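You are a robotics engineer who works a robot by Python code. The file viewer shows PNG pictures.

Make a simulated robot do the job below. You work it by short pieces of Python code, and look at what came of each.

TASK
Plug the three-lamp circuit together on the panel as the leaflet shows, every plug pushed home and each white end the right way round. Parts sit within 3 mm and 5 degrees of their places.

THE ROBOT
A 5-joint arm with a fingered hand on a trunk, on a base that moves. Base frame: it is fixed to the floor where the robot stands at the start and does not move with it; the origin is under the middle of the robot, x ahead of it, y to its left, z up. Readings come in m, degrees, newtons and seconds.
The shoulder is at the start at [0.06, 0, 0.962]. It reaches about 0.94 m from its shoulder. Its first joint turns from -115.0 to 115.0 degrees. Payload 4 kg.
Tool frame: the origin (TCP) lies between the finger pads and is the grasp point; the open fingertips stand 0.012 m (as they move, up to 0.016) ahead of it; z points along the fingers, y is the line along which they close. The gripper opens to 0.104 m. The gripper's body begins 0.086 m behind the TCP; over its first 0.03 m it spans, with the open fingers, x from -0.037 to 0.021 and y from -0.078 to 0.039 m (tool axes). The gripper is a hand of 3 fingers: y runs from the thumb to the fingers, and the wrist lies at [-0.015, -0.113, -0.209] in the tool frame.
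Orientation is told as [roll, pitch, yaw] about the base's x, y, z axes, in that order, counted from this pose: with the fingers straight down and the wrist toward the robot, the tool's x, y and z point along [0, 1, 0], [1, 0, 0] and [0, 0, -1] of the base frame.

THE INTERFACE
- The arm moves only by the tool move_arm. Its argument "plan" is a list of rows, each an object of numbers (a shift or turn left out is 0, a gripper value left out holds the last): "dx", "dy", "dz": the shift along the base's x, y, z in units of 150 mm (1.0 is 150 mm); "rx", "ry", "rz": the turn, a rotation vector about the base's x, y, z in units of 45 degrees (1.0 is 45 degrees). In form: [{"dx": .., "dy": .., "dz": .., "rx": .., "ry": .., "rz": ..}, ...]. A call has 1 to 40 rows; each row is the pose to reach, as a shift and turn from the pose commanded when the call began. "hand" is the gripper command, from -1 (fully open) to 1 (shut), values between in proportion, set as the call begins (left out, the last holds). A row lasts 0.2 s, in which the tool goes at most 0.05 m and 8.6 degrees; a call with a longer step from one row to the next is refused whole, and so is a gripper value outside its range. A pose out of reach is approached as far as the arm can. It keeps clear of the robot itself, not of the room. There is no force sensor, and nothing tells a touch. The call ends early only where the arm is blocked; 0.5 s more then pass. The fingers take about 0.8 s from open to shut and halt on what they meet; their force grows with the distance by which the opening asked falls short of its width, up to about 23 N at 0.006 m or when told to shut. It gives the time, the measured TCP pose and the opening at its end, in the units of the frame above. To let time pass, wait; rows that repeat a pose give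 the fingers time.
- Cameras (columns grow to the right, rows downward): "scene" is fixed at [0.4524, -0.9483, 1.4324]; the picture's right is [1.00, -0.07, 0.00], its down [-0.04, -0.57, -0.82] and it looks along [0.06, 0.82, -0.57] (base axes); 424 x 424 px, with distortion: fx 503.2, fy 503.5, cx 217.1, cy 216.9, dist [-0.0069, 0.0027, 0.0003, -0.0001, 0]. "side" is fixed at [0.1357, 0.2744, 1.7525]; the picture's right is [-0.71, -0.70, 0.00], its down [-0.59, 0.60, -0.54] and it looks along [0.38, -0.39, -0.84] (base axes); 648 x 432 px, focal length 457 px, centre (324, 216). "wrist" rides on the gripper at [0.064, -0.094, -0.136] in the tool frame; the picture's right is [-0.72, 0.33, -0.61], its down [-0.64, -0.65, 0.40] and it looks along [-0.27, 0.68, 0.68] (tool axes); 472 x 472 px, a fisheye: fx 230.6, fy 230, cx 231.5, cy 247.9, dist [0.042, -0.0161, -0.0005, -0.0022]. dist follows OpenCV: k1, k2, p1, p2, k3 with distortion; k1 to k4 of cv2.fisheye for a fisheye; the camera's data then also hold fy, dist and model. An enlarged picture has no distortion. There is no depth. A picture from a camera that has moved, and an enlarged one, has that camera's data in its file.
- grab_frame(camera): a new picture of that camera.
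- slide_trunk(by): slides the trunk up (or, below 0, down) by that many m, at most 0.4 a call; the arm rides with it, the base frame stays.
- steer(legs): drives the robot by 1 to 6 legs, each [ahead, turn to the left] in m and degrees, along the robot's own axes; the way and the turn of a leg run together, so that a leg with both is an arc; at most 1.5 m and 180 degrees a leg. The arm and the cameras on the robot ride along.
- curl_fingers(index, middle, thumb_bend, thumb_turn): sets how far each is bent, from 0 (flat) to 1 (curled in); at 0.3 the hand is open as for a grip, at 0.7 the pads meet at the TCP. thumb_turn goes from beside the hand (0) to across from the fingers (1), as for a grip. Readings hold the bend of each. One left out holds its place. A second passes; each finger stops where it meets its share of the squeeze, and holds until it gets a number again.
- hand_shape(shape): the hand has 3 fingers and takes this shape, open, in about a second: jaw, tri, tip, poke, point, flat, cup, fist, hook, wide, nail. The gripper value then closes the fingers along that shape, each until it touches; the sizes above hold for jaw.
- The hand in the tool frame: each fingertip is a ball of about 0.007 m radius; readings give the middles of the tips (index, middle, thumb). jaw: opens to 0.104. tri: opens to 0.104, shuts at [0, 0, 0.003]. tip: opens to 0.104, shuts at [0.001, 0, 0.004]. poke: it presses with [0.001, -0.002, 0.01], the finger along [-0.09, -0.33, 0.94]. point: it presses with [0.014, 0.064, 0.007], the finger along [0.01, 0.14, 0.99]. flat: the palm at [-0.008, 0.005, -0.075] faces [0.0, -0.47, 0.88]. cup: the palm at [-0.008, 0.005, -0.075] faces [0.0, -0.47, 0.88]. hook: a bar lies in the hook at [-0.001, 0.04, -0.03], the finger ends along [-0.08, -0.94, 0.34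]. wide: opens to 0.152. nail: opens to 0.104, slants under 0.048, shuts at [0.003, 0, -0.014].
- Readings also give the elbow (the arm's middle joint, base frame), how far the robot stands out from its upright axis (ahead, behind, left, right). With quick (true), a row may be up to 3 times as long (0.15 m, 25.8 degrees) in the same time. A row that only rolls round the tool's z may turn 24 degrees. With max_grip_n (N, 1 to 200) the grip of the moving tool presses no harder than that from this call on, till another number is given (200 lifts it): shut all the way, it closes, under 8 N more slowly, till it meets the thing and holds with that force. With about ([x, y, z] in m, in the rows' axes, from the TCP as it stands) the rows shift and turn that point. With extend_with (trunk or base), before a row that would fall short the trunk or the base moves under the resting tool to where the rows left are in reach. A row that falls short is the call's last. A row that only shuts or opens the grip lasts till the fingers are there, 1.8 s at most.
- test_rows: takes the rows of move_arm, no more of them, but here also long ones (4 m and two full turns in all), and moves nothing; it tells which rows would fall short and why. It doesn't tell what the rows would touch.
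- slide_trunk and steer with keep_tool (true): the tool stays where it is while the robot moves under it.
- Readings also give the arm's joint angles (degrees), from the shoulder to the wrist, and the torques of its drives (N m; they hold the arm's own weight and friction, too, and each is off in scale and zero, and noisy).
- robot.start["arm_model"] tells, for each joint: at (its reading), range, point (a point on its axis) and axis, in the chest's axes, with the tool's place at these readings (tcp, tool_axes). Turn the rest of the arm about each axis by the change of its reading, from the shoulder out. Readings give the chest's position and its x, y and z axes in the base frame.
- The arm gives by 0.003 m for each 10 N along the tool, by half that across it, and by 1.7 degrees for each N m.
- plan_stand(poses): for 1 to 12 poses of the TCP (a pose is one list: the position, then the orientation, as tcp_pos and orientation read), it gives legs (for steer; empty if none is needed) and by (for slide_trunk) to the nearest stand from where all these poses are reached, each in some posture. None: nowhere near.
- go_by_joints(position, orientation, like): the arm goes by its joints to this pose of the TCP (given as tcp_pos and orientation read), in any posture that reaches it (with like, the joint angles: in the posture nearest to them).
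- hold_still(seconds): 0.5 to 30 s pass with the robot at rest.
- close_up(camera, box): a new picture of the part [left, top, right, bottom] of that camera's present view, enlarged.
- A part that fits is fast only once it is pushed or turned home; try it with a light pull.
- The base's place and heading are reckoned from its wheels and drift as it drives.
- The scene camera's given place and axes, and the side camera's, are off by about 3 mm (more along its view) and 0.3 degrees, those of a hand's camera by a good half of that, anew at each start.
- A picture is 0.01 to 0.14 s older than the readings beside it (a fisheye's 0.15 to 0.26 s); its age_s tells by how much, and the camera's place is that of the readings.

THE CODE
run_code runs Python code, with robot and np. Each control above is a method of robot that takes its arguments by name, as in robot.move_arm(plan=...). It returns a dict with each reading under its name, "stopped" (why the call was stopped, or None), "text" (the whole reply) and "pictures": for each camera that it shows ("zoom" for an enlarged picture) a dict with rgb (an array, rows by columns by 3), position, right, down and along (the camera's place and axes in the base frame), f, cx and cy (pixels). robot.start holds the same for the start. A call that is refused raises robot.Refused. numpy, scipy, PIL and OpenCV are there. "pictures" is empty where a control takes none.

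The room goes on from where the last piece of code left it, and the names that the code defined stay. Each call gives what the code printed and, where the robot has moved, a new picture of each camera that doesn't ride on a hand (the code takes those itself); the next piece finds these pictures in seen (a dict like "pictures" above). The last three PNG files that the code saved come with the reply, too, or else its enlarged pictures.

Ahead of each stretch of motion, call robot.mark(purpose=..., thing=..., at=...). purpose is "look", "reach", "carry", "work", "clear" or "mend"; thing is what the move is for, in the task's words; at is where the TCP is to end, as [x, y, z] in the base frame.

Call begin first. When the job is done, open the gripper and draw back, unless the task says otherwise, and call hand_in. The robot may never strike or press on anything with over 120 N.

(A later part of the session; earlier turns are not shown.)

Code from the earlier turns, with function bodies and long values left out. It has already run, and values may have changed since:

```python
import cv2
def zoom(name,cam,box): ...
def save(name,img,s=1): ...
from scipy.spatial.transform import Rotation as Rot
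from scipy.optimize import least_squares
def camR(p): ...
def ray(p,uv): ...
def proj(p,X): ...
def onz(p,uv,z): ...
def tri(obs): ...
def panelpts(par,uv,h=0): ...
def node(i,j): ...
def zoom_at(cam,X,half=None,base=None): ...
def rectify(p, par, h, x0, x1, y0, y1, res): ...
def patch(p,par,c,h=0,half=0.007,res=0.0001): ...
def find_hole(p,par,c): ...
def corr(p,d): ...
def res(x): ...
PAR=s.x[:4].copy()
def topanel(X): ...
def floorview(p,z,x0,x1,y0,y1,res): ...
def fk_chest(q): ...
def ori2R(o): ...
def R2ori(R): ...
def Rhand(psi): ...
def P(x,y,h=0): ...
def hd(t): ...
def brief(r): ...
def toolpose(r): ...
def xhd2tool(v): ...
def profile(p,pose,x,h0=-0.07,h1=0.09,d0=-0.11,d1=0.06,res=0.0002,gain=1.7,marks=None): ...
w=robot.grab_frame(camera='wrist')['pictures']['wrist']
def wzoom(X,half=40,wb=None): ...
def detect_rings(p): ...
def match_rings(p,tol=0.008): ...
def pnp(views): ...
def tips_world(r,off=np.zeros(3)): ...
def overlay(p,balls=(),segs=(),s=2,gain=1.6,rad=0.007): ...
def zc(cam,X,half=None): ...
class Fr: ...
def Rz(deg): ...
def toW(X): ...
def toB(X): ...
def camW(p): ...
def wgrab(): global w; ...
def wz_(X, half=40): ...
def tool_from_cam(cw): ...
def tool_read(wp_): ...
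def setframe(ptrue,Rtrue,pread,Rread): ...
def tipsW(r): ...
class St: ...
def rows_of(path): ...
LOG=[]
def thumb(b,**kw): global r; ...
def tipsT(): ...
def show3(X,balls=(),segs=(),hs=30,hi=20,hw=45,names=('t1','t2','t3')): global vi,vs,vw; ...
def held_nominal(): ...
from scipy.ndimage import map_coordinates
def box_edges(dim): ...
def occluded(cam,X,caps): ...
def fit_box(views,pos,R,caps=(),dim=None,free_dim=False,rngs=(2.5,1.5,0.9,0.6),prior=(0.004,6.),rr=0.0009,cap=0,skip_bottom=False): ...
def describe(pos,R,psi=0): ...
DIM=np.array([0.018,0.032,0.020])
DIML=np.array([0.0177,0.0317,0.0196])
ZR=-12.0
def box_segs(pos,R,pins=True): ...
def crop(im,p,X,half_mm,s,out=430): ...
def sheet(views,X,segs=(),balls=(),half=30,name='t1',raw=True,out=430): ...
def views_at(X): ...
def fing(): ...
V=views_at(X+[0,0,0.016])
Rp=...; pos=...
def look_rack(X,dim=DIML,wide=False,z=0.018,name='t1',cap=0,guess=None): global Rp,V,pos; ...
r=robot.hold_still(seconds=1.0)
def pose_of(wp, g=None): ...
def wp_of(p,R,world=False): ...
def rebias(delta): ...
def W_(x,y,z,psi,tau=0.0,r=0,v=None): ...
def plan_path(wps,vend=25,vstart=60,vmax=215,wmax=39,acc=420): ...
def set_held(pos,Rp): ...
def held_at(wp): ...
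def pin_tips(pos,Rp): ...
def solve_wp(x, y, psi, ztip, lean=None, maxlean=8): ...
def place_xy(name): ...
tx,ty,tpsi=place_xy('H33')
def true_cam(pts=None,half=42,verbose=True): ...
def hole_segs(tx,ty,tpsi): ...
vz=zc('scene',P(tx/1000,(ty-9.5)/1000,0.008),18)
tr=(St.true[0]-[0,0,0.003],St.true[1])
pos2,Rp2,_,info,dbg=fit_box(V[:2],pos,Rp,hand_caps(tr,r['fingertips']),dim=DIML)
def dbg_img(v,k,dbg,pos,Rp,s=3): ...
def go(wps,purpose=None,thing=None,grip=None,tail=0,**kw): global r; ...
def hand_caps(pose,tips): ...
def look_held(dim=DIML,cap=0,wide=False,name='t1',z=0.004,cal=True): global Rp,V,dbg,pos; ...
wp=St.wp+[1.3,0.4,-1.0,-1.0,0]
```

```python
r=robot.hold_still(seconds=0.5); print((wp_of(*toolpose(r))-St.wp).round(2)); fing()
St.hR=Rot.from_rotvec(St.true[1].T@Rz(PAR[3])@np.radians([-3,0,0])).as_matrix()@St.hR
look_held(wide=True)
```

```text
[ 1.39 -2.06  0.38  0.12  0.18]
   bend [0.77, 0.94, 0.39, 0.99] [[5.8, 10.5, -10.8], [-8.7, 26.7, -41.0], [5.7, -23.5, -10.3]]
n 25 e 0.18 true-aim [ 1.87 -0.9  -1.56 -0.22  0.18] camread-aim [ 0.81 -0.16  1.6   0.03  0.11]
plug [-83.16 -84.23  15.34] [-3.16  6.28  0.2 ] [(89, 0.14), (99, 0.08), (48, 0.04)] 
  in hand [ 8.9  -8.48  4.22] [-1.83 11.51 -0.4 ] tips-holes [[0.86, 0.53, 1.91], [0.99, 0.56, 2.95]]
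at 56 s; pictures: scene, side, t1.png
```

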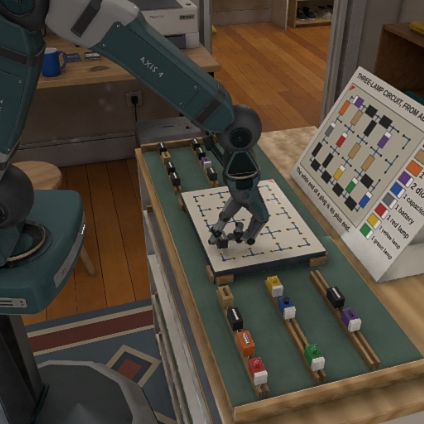

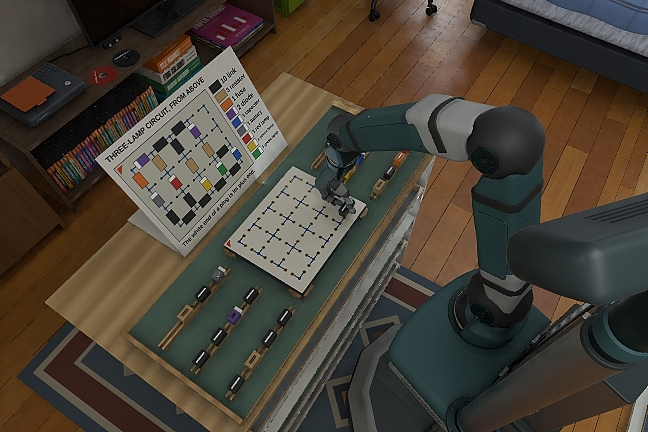

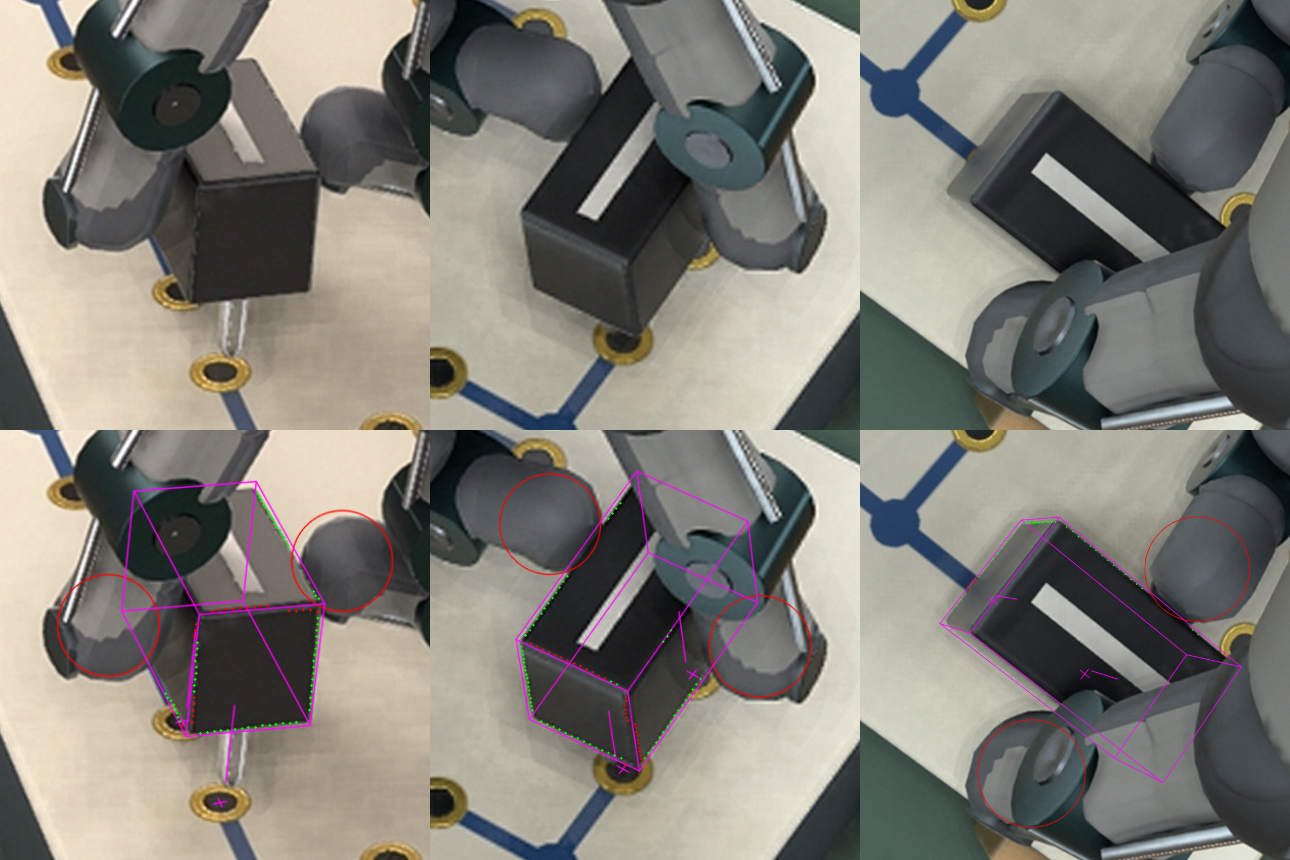

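```python
def big(k,pos,Rp,dbg=None,half=24,s=4,out=900,z=0.004,extra=()):
    v=V[k]; im=overlay(v,segs=box_segs(pos,Rp)+list(extra),s=s,gain=1.4)
    if dbg is not None:
        for u,e in zip(dbg[1][dbg[0]==k],dbg[2][dbg[0]==k]): cv2.circle(im,tuple(int(round(a_)) for a_ in (u+0.5)*s-0.5),2,(0,255,0) if abs(e)<0.25 else (255,0,0),-1)
    return crop(im,v,pos+[0,0,z],half,s,out)
for k in range(3): save('t%d'%(k+1),big(k,pos,Rp,dbg,extra=hole_segs(tx,ty,tpsi)))
```

```text
at 56 s; pictures: t1.png, t2.png, t3.png
```

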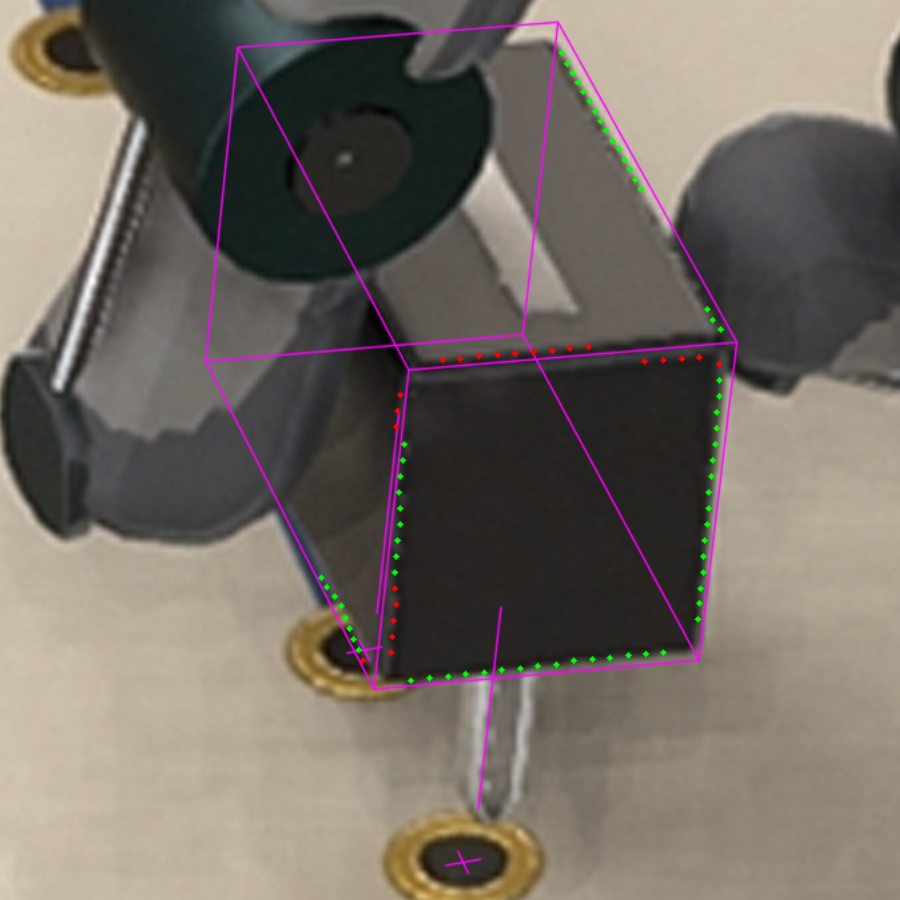

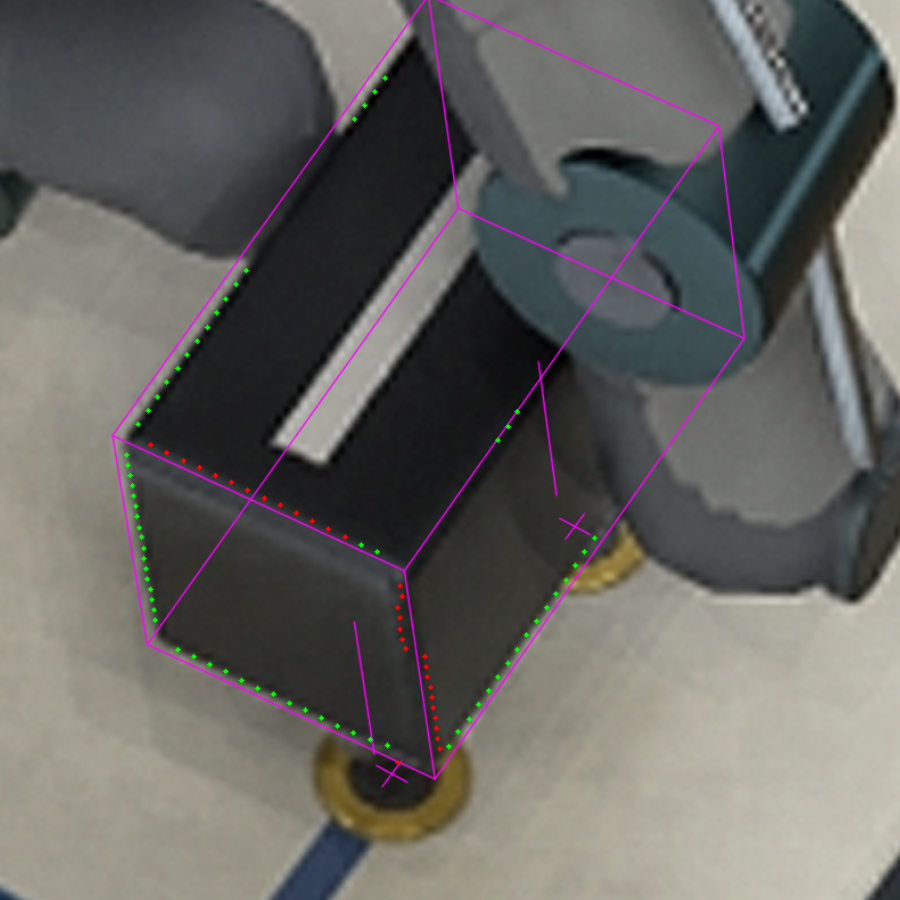

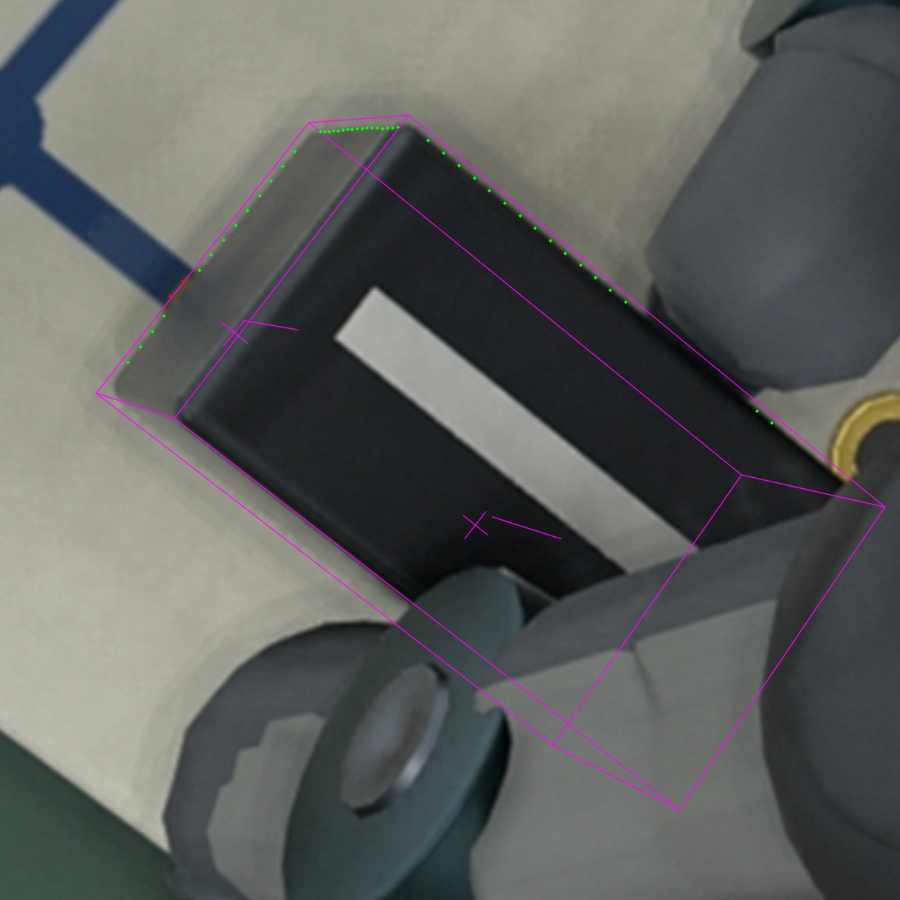

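```python
def model_lines(kind,dim):
    # (A,B,n1,n2,type): type 'box' edges; 'mark' lines drawn on a face with normal n1
    E=[e+('box',) for e in box_edges(dim)]; A_=lambda *a:np.array(a,float)
    if kind=='link':
        w2,l2,z=STR
        for s_ in(-1,1):
            E.append((A_(s_*w2,-l2,z),A_(s_*w2,l2,z),A_(0,0,1),None,'mark'))
            E.append((A_(-w2,s_*l2,z),A_(w2,s_*l2,z),A_(0,0,1),None,'mark'))
    return E
STR=(0.00175,0.012,0.0203)
KNOB={'link':None,'resistor':(0.003,0.008,0.0225),'fuse':(0.003,0.009,0.023),'diode':(0.003,0.006,0.023),'lamp':(0.0055,0,0.025),'capacitor':(0.0068,0,0.0265),'battery':(0.0085,0,0.021)}
def fit_plug(views,pos,R,kind,caps=(),cap=0,rngs=(2.0,1.3,0.8,0.55,0.5),prior=(0.004,8.),rr=0.001,dim=None,free=False,others=()):
    dim=(DIM if dim is None else np.array(dim)).copy(); pos0,R0_=pos.copy(),R.copy(); mid=np.array([0,0,0.012])
    imgs=[cv2.GaussianBlur(v['rgb'].astype(np.float32),(0,0),0.7) for v in views]
    for it,rng in enumerate(rngs):
        M=[]; cc=list(caps)+list(others)
        if KNOB[kind]:
            kr,kl,kz=KNOB[kind]; cc.append((pos+R@[0,-kl,kz],pos+R@[0,kl+1e-4,kz],kr+0.0008))
        for vi_,v in enumerate(views):
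            cam=np.array(v['position']); H,W=v['rgb'].shape[:2]; pxmm=v['f']/np.dot(pos-cam,v['along'])/1000
            for A,B,n1,n2,typ in model_lines(kind,dim):
                ve=R.T@(cam-pos)-(A+B)/2; ve/=np.linalg.norm(ve); L_=np.linalg.norm(B-A)
                if typ=='mark':
                    if n1@ve<0.2: continue
                    sh=np.zeros(3); w0=1.0; ts=np.arange(0.0007,L_-0.0005,0.001 if L_>0.01 else 0.0005)/L_
                else:
                    d1,d2=n1@ve,n2@ve
                    if d1<=0 and d2<=0: continue
                    sil=not(d1>0 and d2>0)
                    if not sil and min(d1,d2)<0.2: continue
                    if sil: nn=np.cross(B-A,ve); nn/=np.linalg.norm(nn); nn*=np.sign(nn@(n1+n2))
                    else: nn=(n1+n2)/np.sqrt(2)
                    w0=1.0 if sil else (0.4 if it<2 else 0.12)
                    sh=rr*(nn-n1-n2); ts=np.arange(0.002,L_-0.0015,0.001)/L_
                loc=A+np.outer(ts,B-A); exs=np.zeros_like(loc)
                if cap and typ=='box': exs[loc[:,1]*cap>CAPY]=CAPX*((n1+n2)*[1,CAPE,1])*(np.array([1,1,0]) if A[2]==0 and B[2]==0 else 1)
                X=pos+(loc+sh+exs)@R.T; ok=~occluded(cam,X,cc)
                if cap: ok&=np.abs(loc[:,1]*cap-CAPY)>0.0012
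                uv=proj(v,X); e2=proj(v,pos+np.array([A,B])@R.T); tg=e2[1]-e2[0]; fs=np.linalg.norm(tg)/pxmm/(L_*1000); tg/=np.linalg.norm(tg); nr=np.array([-tg[1],tg[0]])
                ok&=(uv[:,0]>8)&(uv[:,0]<W-8)&(uv[:,1]>8)&(uv[:,1]<H-8)
                if ok.sum()<2: continue
                rg=min(rng,1.4) if typ=='mark' else rng
                s_=np.arange(-rg*pxmm-1.5,rg*pxmm+1.51,0.2); Q=uv[:,None]+s_[None,:,None]*nr
                prof=np.stack([map_coordinates(imgs[vi_][...,c],[Q[...,1],Q[...,0]],order=1,mode='nearest') for c in range(3)],-1)
                hw=3; g=np.zeros(prof.shape[:2]); g[:,hw:-hw]=np.linalg.norm(prof[:,2*hw:]-prof[:,:-2*hw],axis=2)
                g[~ok]=0; g=cv2.GaussianBlur(g,(0,0),sigmaX=1.0,sigmaY=1.0)
                j=(g*np.exp(-0.5*(s_/(rg*pxmm))**2)).argmax(1)
                for i in np.where(ok)[0]:
                    jj=j[i]
                    while 0<jj<len(s_)-1 and max(g[i,jj-1],g[i,jj+1])>g[i,jj]: jj+=1 if g[i,jj+1]>g[i,jj-1] else -1
                    if jj<=hw+1 or jj>=len(s_)-hw-2 or g[i,jj]<2.5: continue
                    M.append((vi_,loc[i]/dim,sh+exs[i],uv[i]+s_[jj]*nr,nr,min(1,g[i,jj]/14)*w0*np.sqrt(min(1,fs))*(1.3 if pxmm>4.5 else 1),pxmm))
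        vi_=np.array([m[0] for m in M]); A=[np.array([m[k] for m in M]) for k in range(1,7)]
        def mk(x):
            Rn=Rot.from_rotvec(x[3:6]).as_matrix()@R; return pos+R@mid+x[:3]-Rn@mid,Rn,dim+(x[6:9] if free else 0)
        def f(x,raw=False):
            pn,Rn,dn=mk(x); X=pn+(A[0]*dn+A[1])@Rn.T; out=np.zeros(len(X))
            for k,v in enumerate(views):
                m=vi_==k
                if m.any(): out[m]=((proj(v,X[m])-A[2][m])*A[3][m]).sum(1)/A[5][m]
            if raw: return out
            return np.r_[out*A[4]/0.12,(pn+Rn@mid-pos0-R0_@mid)/prior[0],np.degrees(Rot.from_matrix(Rn@R0_.T).as_rotvec())/prior[1]]
        nx=9 if free else 6
        s=least_squares(f,np.zeros(nx),loss='cauchy',f_scale=max(1.3,rng*2.6),x_scale=np.array([1e-3]*3+[0.03]*3+[1e-3]*3)[:nx])
        e=f(s.x,True); pos,R,dim=mk(s.x)
    good=A[4]>0.3
    info=[(int((good&(vi_==k)).sum()),round(float(np.median(np.abs(e[good&(vi_==k)]))),2) if (good&(vi_==k)).any() else None) for k in range(len(views))]
    score=float((A[4]*np.exp(-0.5*(e/0.18)**2)).sum())
    return pos,R,dim,info,(vi_,A[2],e,A[4],score)
CAPY,CAPX,CAPE=0.0095,0.0003,0.5
RACK={'R':{(70,-259):'link',(70,-313):'diode',(-20,-205):'lamp',(-20,-259):'capacitor',(-20,-367):'lamp',(-110,-205):'resistor',(-110,-259):'link',(-110,-313):'fuse',(-110,-367):'lamp'},
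      'L':{(70,205):'battery',(70,259):'link',(70,313):'resistor',(-20,205):'link',(-20,259):'diode',(-110,205):'link'}}
RV={}
for side_ in RACK:
    for xy,kind in RACK[side_].items():
        X=P(xy[0]/1000,xy[1]/1000,ZR/1000); RV[xy]=[zc('scene',X+[0,0,0.01],32),zc('side',X+[0,0,0.01],22)]
        ps,Rq,dm,info,db=fit_plug(RV[xy],X,Rz(PAR[3]),kind,cap=-1 if kind in('diode','lamp','capacitor','battery') else 0,free=True)
        print(xy,kind,*[a_.round(2) for a_ in describe(ps,Rq)],(dm*1000).round(2),info)
im=np.hstack([cv2.resize(rectify(RV[xy][1],PAR,0.0082,xy[0]/1000-0.02,xy[0]/1000+0.02,xy[1]/1000-0.02,xy[1]/1000+0.02,0.0001)[0],(400,400)) for xy in[(-110,205),(-20,259),(70,205)]])
save('t1',np.clip(im*1.5,0,255).astype(np.uint8))
```

```text
(70, -259) link [  69.94 -258.85  -12.1 ] [0.23 0.49 0.68] [17.67 31.39 19.95] [(176, 0.06), (86, 0.14)]
(70, -313) diode [  69.73 -313.38  -11.48] [ 0.06 -0.54 -0.24] [17.89 31.58 20.48] [(118, 0.04), (5, 0.15)]
(-20, -205) lamp [ -20.02 -204.88  -12.17] [-0.24 -0.14 -0.02] [17.91 31.42 20.52] [(112, 0.04), (88, 0.06)]
(-20, -259) capacitor [ -20.09 -258.91  -12.  ] [-0.21  0.02  0.22] [17.71 31.63 20.4 ] [(98, 0.03), (65, 0.07)]
(-20, -367) lamp [ -20.85 -368.25  -10.13] [ 0.04 -0.2   0.19] [17.68 31.57 19.59] [(109, 0.03), (13, 0.22)]
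(-110, -205) resistor [-109.97 -204.89  -11.85] [ 0.51 -0.13  0.21] [17.99 32.13 19.89] [(87, 0.05), (82, 0.06)]
(-110, -259) link [-110.25 -259.13  -11.6 ] [-0.9   0.51 -0.12] [17.74 32.01 19.35] [(176, 0.07), (175, 0.06)]
(-110, -313) fuse [-110.04 -312.91  -11.81] [ 0.23 -0.04  0.07] [18.01 32.04 20.  ] [(117, 0.04), (118, 0.07)]
(-110, -367) lamp [-110.02 -366.71  -12.1 ] [ 0.67 -0.13  0.  ] [17.87 31.41 20.61] [(118, 0.05), (27, 0.07)]
(70, 205) battery [ 70.34 205.09 -12.53] [-0.27 -1.05 -0.03] [18.06 31.63 20.5 ] [(22, 0.28), (93, 0.03)]
(70, 259) link [ 70.23 258.96 -12.93] [0.07 0.88 0.13] [17.71 31.89 19.82] [(21, 0.11), (178, 0.04)]
(70, 313) resistor [ 70.04 313.07 -11.94] [ 0.08 -0.2   0.03] [18.15 31.95 19.69] [(23, 0.18), (120, 0.03)]
(-20, 205) link [-20.07 205.1  -12.07] [-0.02  0.34  0.15] [17.79 31.89 19.64] [(178, 0.05), (178, 0.04)]
(-20, 259) diode [-19.9  259.18 -12.22] [-0.19 -0.2  -0.14] [17.95 31.75 20.13] [(104, 0.01), (109, 0.04)]
(-110, 205) link [-110.16  205.21  -11.95] [0.3  0.73 0.22] [17.67 31.93 19.66] [(178, 0.12), (178, 0.04)]
at 56 s; pictures: t1.png
```

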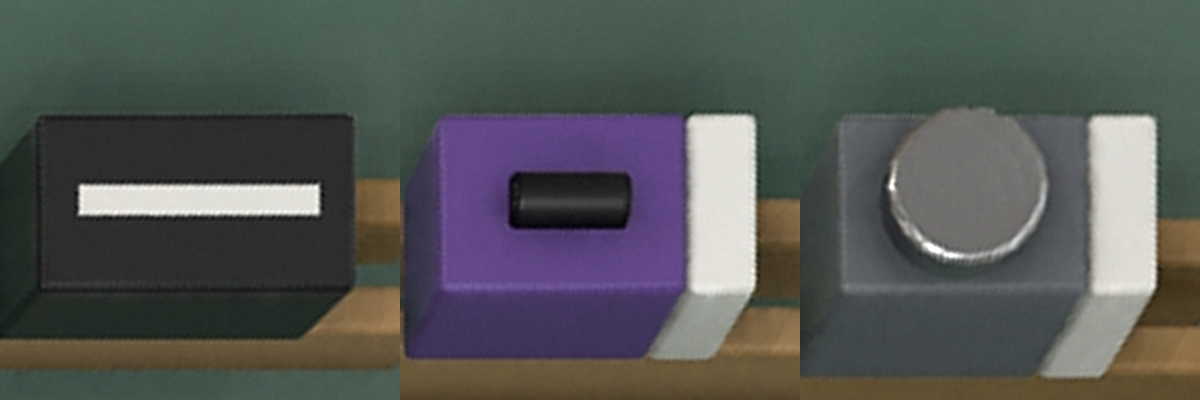

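```python
STR=(0.0015,0.012,0.0202); CAPY,CAPX=0.009,0.0
DIML=np.array([0.0178,0.0319,0.0198])
POLAR=('diode','lamp','capacitor','battery')
def model_lines(kind,dim):
    E=[e+('box',) for e in box_edges(dim)]; A_=lambda *a:np.array(a,float)
    if kind=='link':
        w2,l2,z=STR
        for s_ in(-1,1):
            E.append((A_(s_*w2,-l2,z),A_(s_*w2,l2,z),A_(0,0,1),None,'mark'))
            E.append((A_(-w2,s_*l2,z),A_(w2,s_*l2,z),A_(0,0,1),None,'mark'))
    if kind in POLAR:
        y=St.cap*0.009
        E.append((A_(-0.0075,y,0.0199),A_(0.0075,y,0.0199),A_(0,0,1),None,'mark'))
        for s_ in(-1,1): E.append((A_(s_*0.0089,y,0.0015),A_(s_*0.0089,y,0.0185),A_(s_,0,0),None,'mark'))
    return E
St.cap=-1
caps=hand_caps(St.true,r['fingertips'])
for d0 in [(0,0,0),(-3,-2,0),(2,-3,1)]:
    R1=Rot.from_rotvec(Rz(PAR[3])@np.radians(d0)).as_matrix()@Rp
    ps,Rq,_,info,db=fit_plug(V,pos+Rp@[0,0,0.012]-R1@[0,0,0.012],R1,'link',caps,dim=DIML)
    print(*[a_.round(2) for a_ in describe(ps,Rq)],info,round(db[4],1),pin_tips(ps,Rq).round(2).tolist())
save('t1',np.hstack([big(k,ps,Rq,db,out=640,extra=hole_segs(tx,ty,tpsi)) for k in(0,2)])); save('t2',big(1,ps,Rq,db,out=640,extra=hole_segs(tx,ty,tpsi)))
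```

```text
[-83.01 -84.47  15.09] [-4.26  5.78  0.12] [(76, 0.07), (89, 0.05), (90, 0.04)] 226.3 [[-84.37, -75.97, 1.48], [-84.26, -94.91, 2.89]]
[-83.01 -84.48  15.08] [-4.27  5.78  0.11] [(76, 0.07), (89, 0.06), (90, 0.04)] 226.5 [[-84.37, -75.97, 1.48], [-84.26, -94.92, 2.89]]
[-83.01 -84.47  15.09] [-4.26  5.78  0.12] [(76, 0.07), (89, 0.05), (90, 0.04)] 226.5 [[-84.37, -75.97, 1.48], [-84.26, -94.91, 2.89]]
at 56 s; pictures: t1.png, t2.png
```

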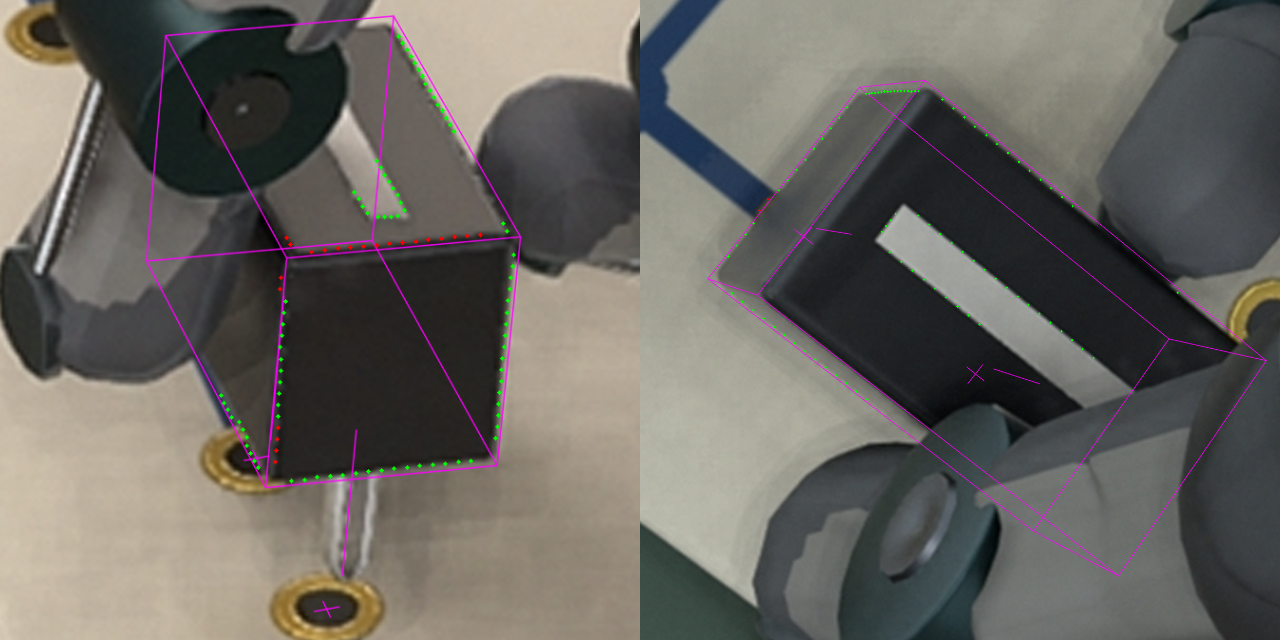

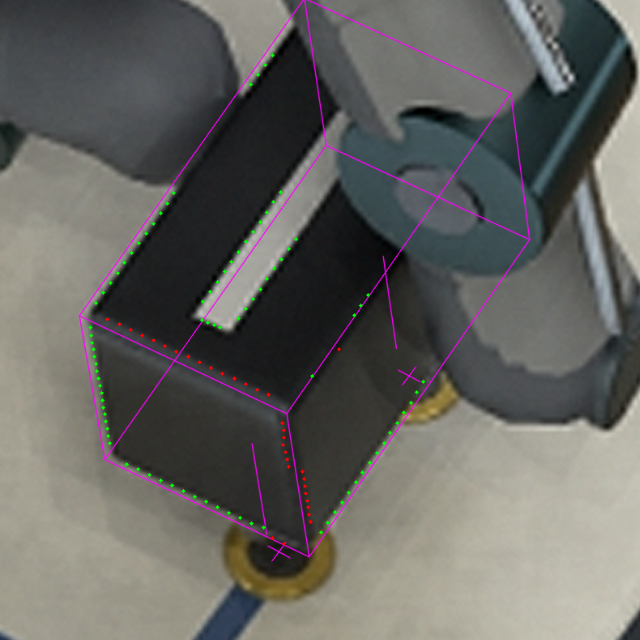

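```python
def look_held(kind='link',wide=False,name='t1',z=0.004,cal=True,guess=None,keep=True):
    global V,pos,Rp,dbg
    if cal: true_cam()
    p0_,R0_=(St.true[0]+St.true[1]@St.hp,St.true[1]@St.hR) if guess is None else guess
    V=views_at(p0_+[0,0,0.004]); caps=hand_caps(St.true,r['fingertips']); best=None
    starts=[(0,0,0,0)]+([(0,-5,0,0),(0,5,0,0),(5,0,0,0),(-5,0,0,0),(0,0,0,2),(0,0,0,-2)] if wide else [])
    for d0 in starts:
        R1=R0_@Rot.from_rotvec(np.radians(d0[:3])).as_matrix(); p1=p0_+R0_@[0,0,0.016]-R1@[0,0,0.016]+[0,0,d0[3]/1000]
        o=fit_plug(V,p1,R1,kind,caps,cap=St.cap if kind in POLAR else 0,dim=DIML if kind=='link' else DIM,prior=(0.006,12),rngs=(3,2,1.3,0.8,0.55,0.5) if wide else (2,1.3,0.8,0.55,0.5))
        if best is None or o[4][4]>best[4][4]: best=o
    pos,Rp,_,info,dbg=best
    if keep: set_held(pos,Rp)
    t=pin_tips(pos,Rp); a_=np.radians(tpsi); hs_=np.array([[tx-s_*9.5*np.sin(a_),ty+s_*9.5*np.cos(a_),0] for s_ in(1,-1)])
    St.err=t-hs_
    inh=np.degrees(Rot.from_matrix(Rz(-PAR[3])@Rhand(0)@St.true[1].T@Rp).as_rotvec())
    print('plug',*[a_.round(2) for a_ in describe(pos,Rp,tpsi)],info,'score',round(dbg[4]),'\n  in hand',(hd(St.true[1].T@(pos-St.true[0]))[0]*1000).round(2),inh.round(2),'tips-holes',St.err.round(2).tolist())
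    segs=box_segs(pos,Rp)+hole_segs(tx,ty,tpsi); Xc=pos+[0,0,z]; rows=[[],[]]
    for k,v in enumerate(V):
        rows[0].append(crop(overlay(v,s=3,gain=1.4),v,Xc,30,3)); im=overlay(v,(),segs,s=3,gain=1.4)
        for u,e,w_ in zip(*[a_[dbg[0]==k] for a_ in dbg[1:4]]):
            if w_>0.2: cv2.circle(im,tuple(int(round(a_)) for a_ in (u+0.5)*3-0.5),2 if k<2 else 3,(0,255,0) if abs(e)<0.25 else (255,0,0),-1)
        rows[1].append(crop(im,v,Xc,30,3))
    save(name,np.vstack([np.hstack(a_) for a_ in rows]))
set_held(ps,Rq)
a0=St.wp.copy()
go([W_(*(a0+[-1.4,0,0,0,0]),v=7),W_(*(a0+[-1.4,0,-8,0,0]),v=14)],purpose='work',thing='link plug: into its sockets',tail=2,vstart=7,vend=10); fing()
look_held(wide=True)
```

```text
t 57.0 6 rows; aim [-86.2 -87.1  15.7   1.   -5.5] read-aim [ 1.12 -0.78  1.48  0.12  0.18] tau [1.25, -13.66, 1.5, -4.99, -0.2, -0.33, -0.06] chestz 0.9665
   bend [0.77, 0.94, 0.38, 0.99] [[5.8, 10.5, -10.8], [-8.7, 26.7, -41.0], [6.0, -24.2, -11.6]]
n 24 e 0.18 true-aim [ 1.29 -0.66 -0.63 -0.2   0.24] camread-aim [ 0.01  0.9   1.44 -0.09  0.24]
plug [-84.73 -84.48  10.15] [-4.11  4.7   0.1 ] [(85, 0.05), (88, 0.04), (76, 0.05)] score 214 
  in hand [ 8.36 -7.91  2.39] [-2.89  9.9  -0.51] tips-holes [[-0.34, 0.06, -3.46], [-0.25, 0.11, -2.1]]
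at 57 s; pictures: scene, side, t1.png
```

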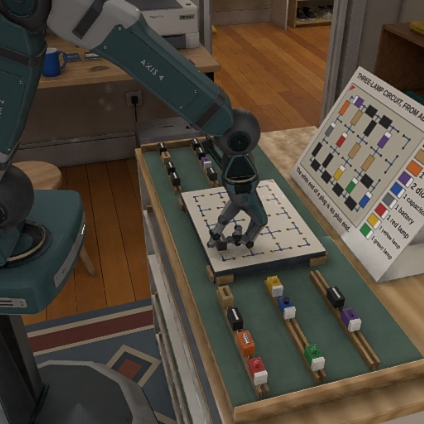

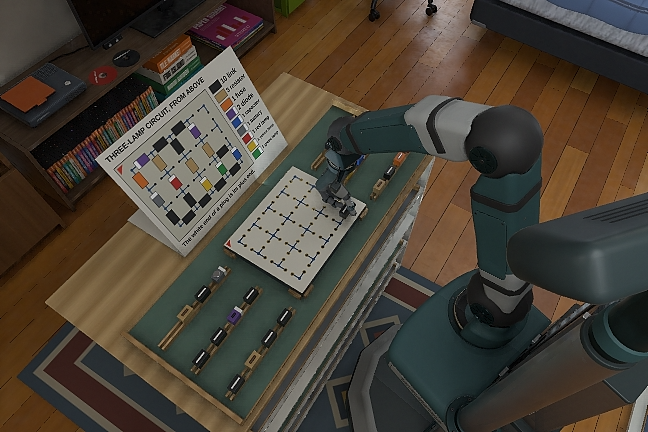

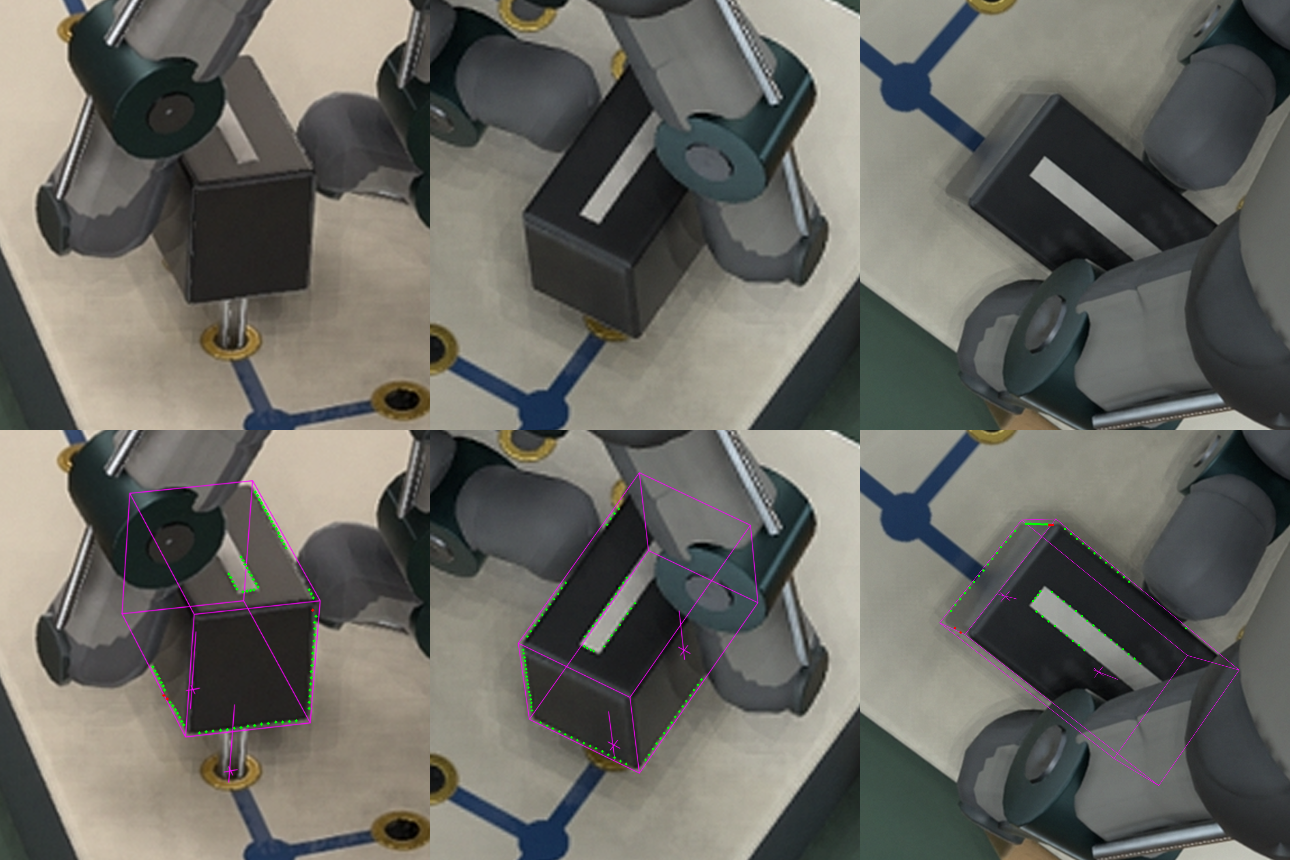

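```python
a0=St.wp.copy()
go([W_(*(a0+[-1.8,-1.0,-8,0,0]),v=16)],tail=2,vstart=10,vend=10); fing()
look_held(wide=True)
```

```text
t 58.5 5 rows; aim [-88.  -88.1   7.7   1.   -5.5] read-aim [ 1.6  -1.64  0.58  0.12  0.18] tau [1.71, -13.54, 1.83, -5.25, -0.22, -0.21, -0.1] chestz 0.9665
   bend [0.78, 0.94, 0.38, 0.98] [[4.5, 11.3, -11.3], [-8.7, 26.7, -41.0], [8.4, -27.7, -13.1]]
n 22 e 0.14 true-aim [ 1.06 -1.06 -1.21 -0.2   0.24] camread-aim [-0.62  0.01  2.17  0.09  0.26]
plug [-85.88 -85.08   7.43] [-1.87 -0.6  -0.2 ] [(111, 0.09), (93, 0.09), (98, 0.05)] score 225 
  in hand [ 9.02 -6.5  -3.38] [-0.64  4.58 -0.97] tips-holes [[-0.21, -0.01, -5.87], [-0.28, 0.0, -5.26]]
at 58 s; pictures: scene, side, t1.png
```

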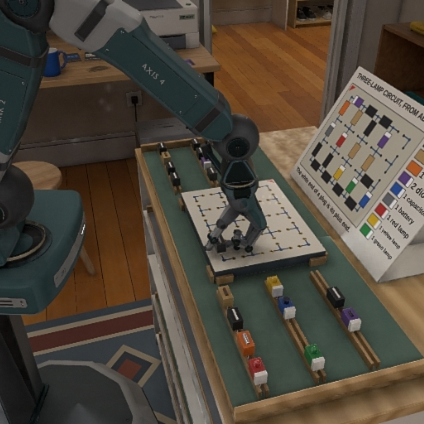

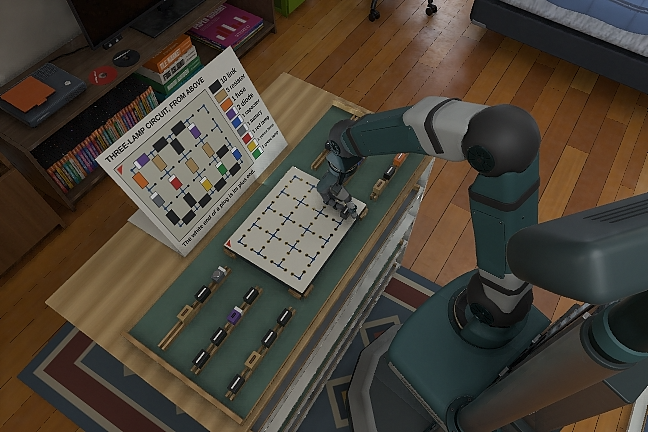

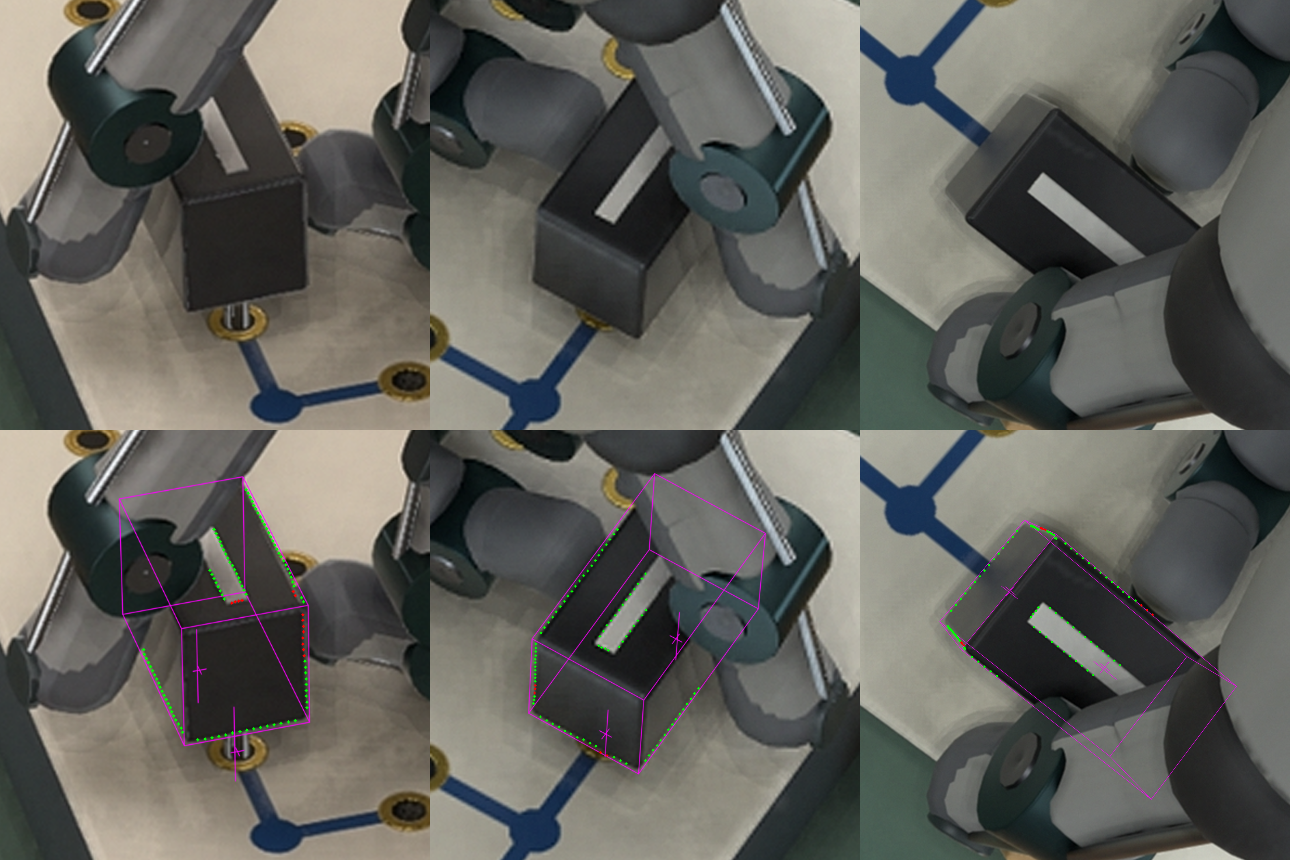

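```python
a0=St.wp.copy()
go([W_(*(a0+[0,0,-0.5,0,0]),v=16)],grip=200,tail=2,vstart=10,vend=10); fing()
look_held(wide=True)
```

```text
t 59.2 3 rows; aim [-88.  -88.1   7.2   1.   -5.5] read-aim [ 1.61 -1.63  1.08  0.02  0.18] tau [1.49, -13.82, 1.76, -5.6, -0.18, -0.27, -0.08] chestz 0.9665
   bend [0.78, 0.94, 0.38, 0.97] [[4.5, 11.3, -11.3], [-8.7, 26.7, -41.0], [8.8, -28.6, -14.3]]
n 22 e 0.1 true-aim [ 0.9  -1.09 -0.84 -0.22  0.21] camread-aim [-0.7  -0.08  2.57  0.08  0.25]
plug [-86.03 -84.99   7.46] [-1.59 -1.66  0.02] [(118, 0.08), (93, 0.08), (97, 0.04)] score 246 
  in hand [ 9.13 -6.47 -3.54] [-0.35  3.54 -0.76] tips-holes [[-0.15, 0.14, -5.79], [-0.15, 0.15, -5.26]]
at 59 s; pictures: scene, side, t1.png
```

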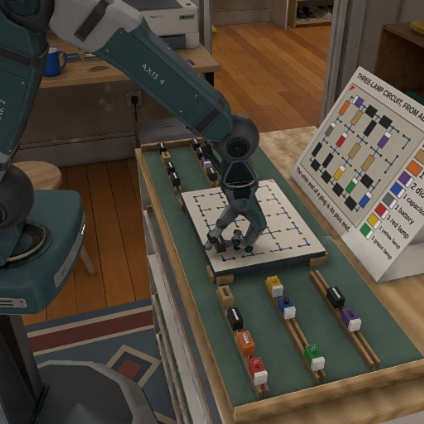

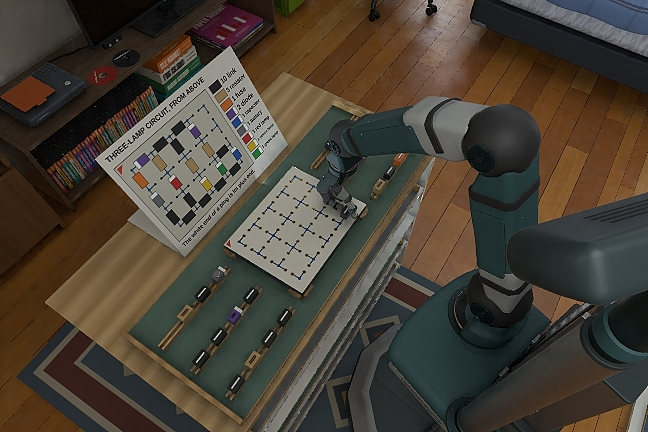

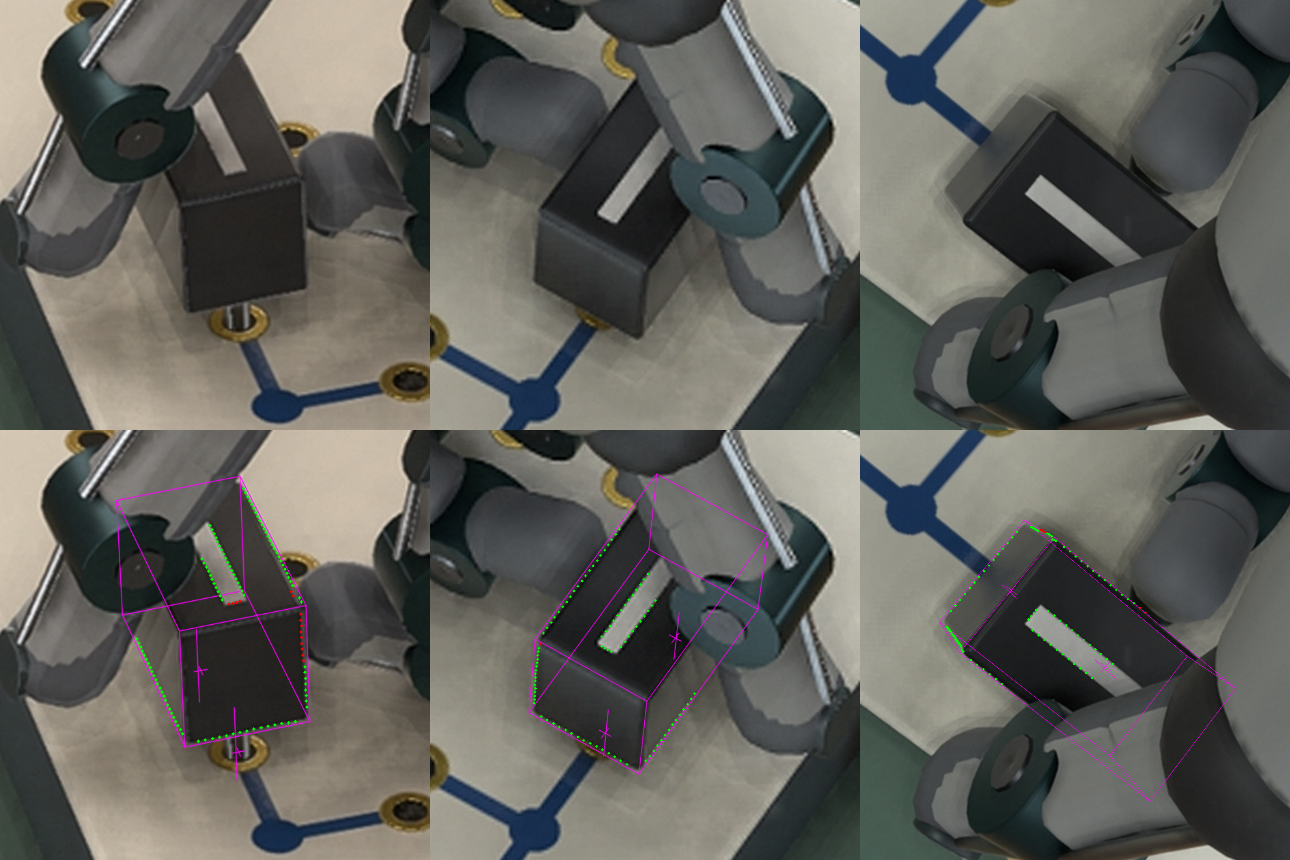

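```python
thumb(0.72); fing(); print(r['joint torques'])
look_held(wide=True,guess=(pos-[0,0,0.003],Rp))
```

```text
t 60.3 thumb 0.72 index [ 4.9 13.2 -7.5] thumb [  3.3 -18.2  -7.6] w 0.0174 read-aim [ 0.54 -1.31  3.54  0.13 -0.06]
   bend [0.76, 0.94, 0.66, 1.0] [[4.9, 13.2, -7.5], [-8.7, 26.7, -41.0], [3.3, -18.2, -7.6]]
[0.2, -10.22, 1.59, -4.62, -0.19, -1.13, 0.11]
n 23 e 0.14 true-aim [ 0.04 -1.09  1.48 -0.28 -0.02] camread-aim [-2.59 -0.57  4.04 -0.21 -0.09]
plug [-84.53 -85.24   6.81] [0.08 6.68 0.05] [(58, 0.13), (87, 0.06), (86, 0.04)] score 194 
  in hand [ 8.92 -4.4  -0.36] [ 1.37 12.09 -0.64] tips-holes [[-0.55, 0.27, -6.09], [-0.53, 0.27, -6.12]]
at 60 s; pictures: scene, side, t1.png
```

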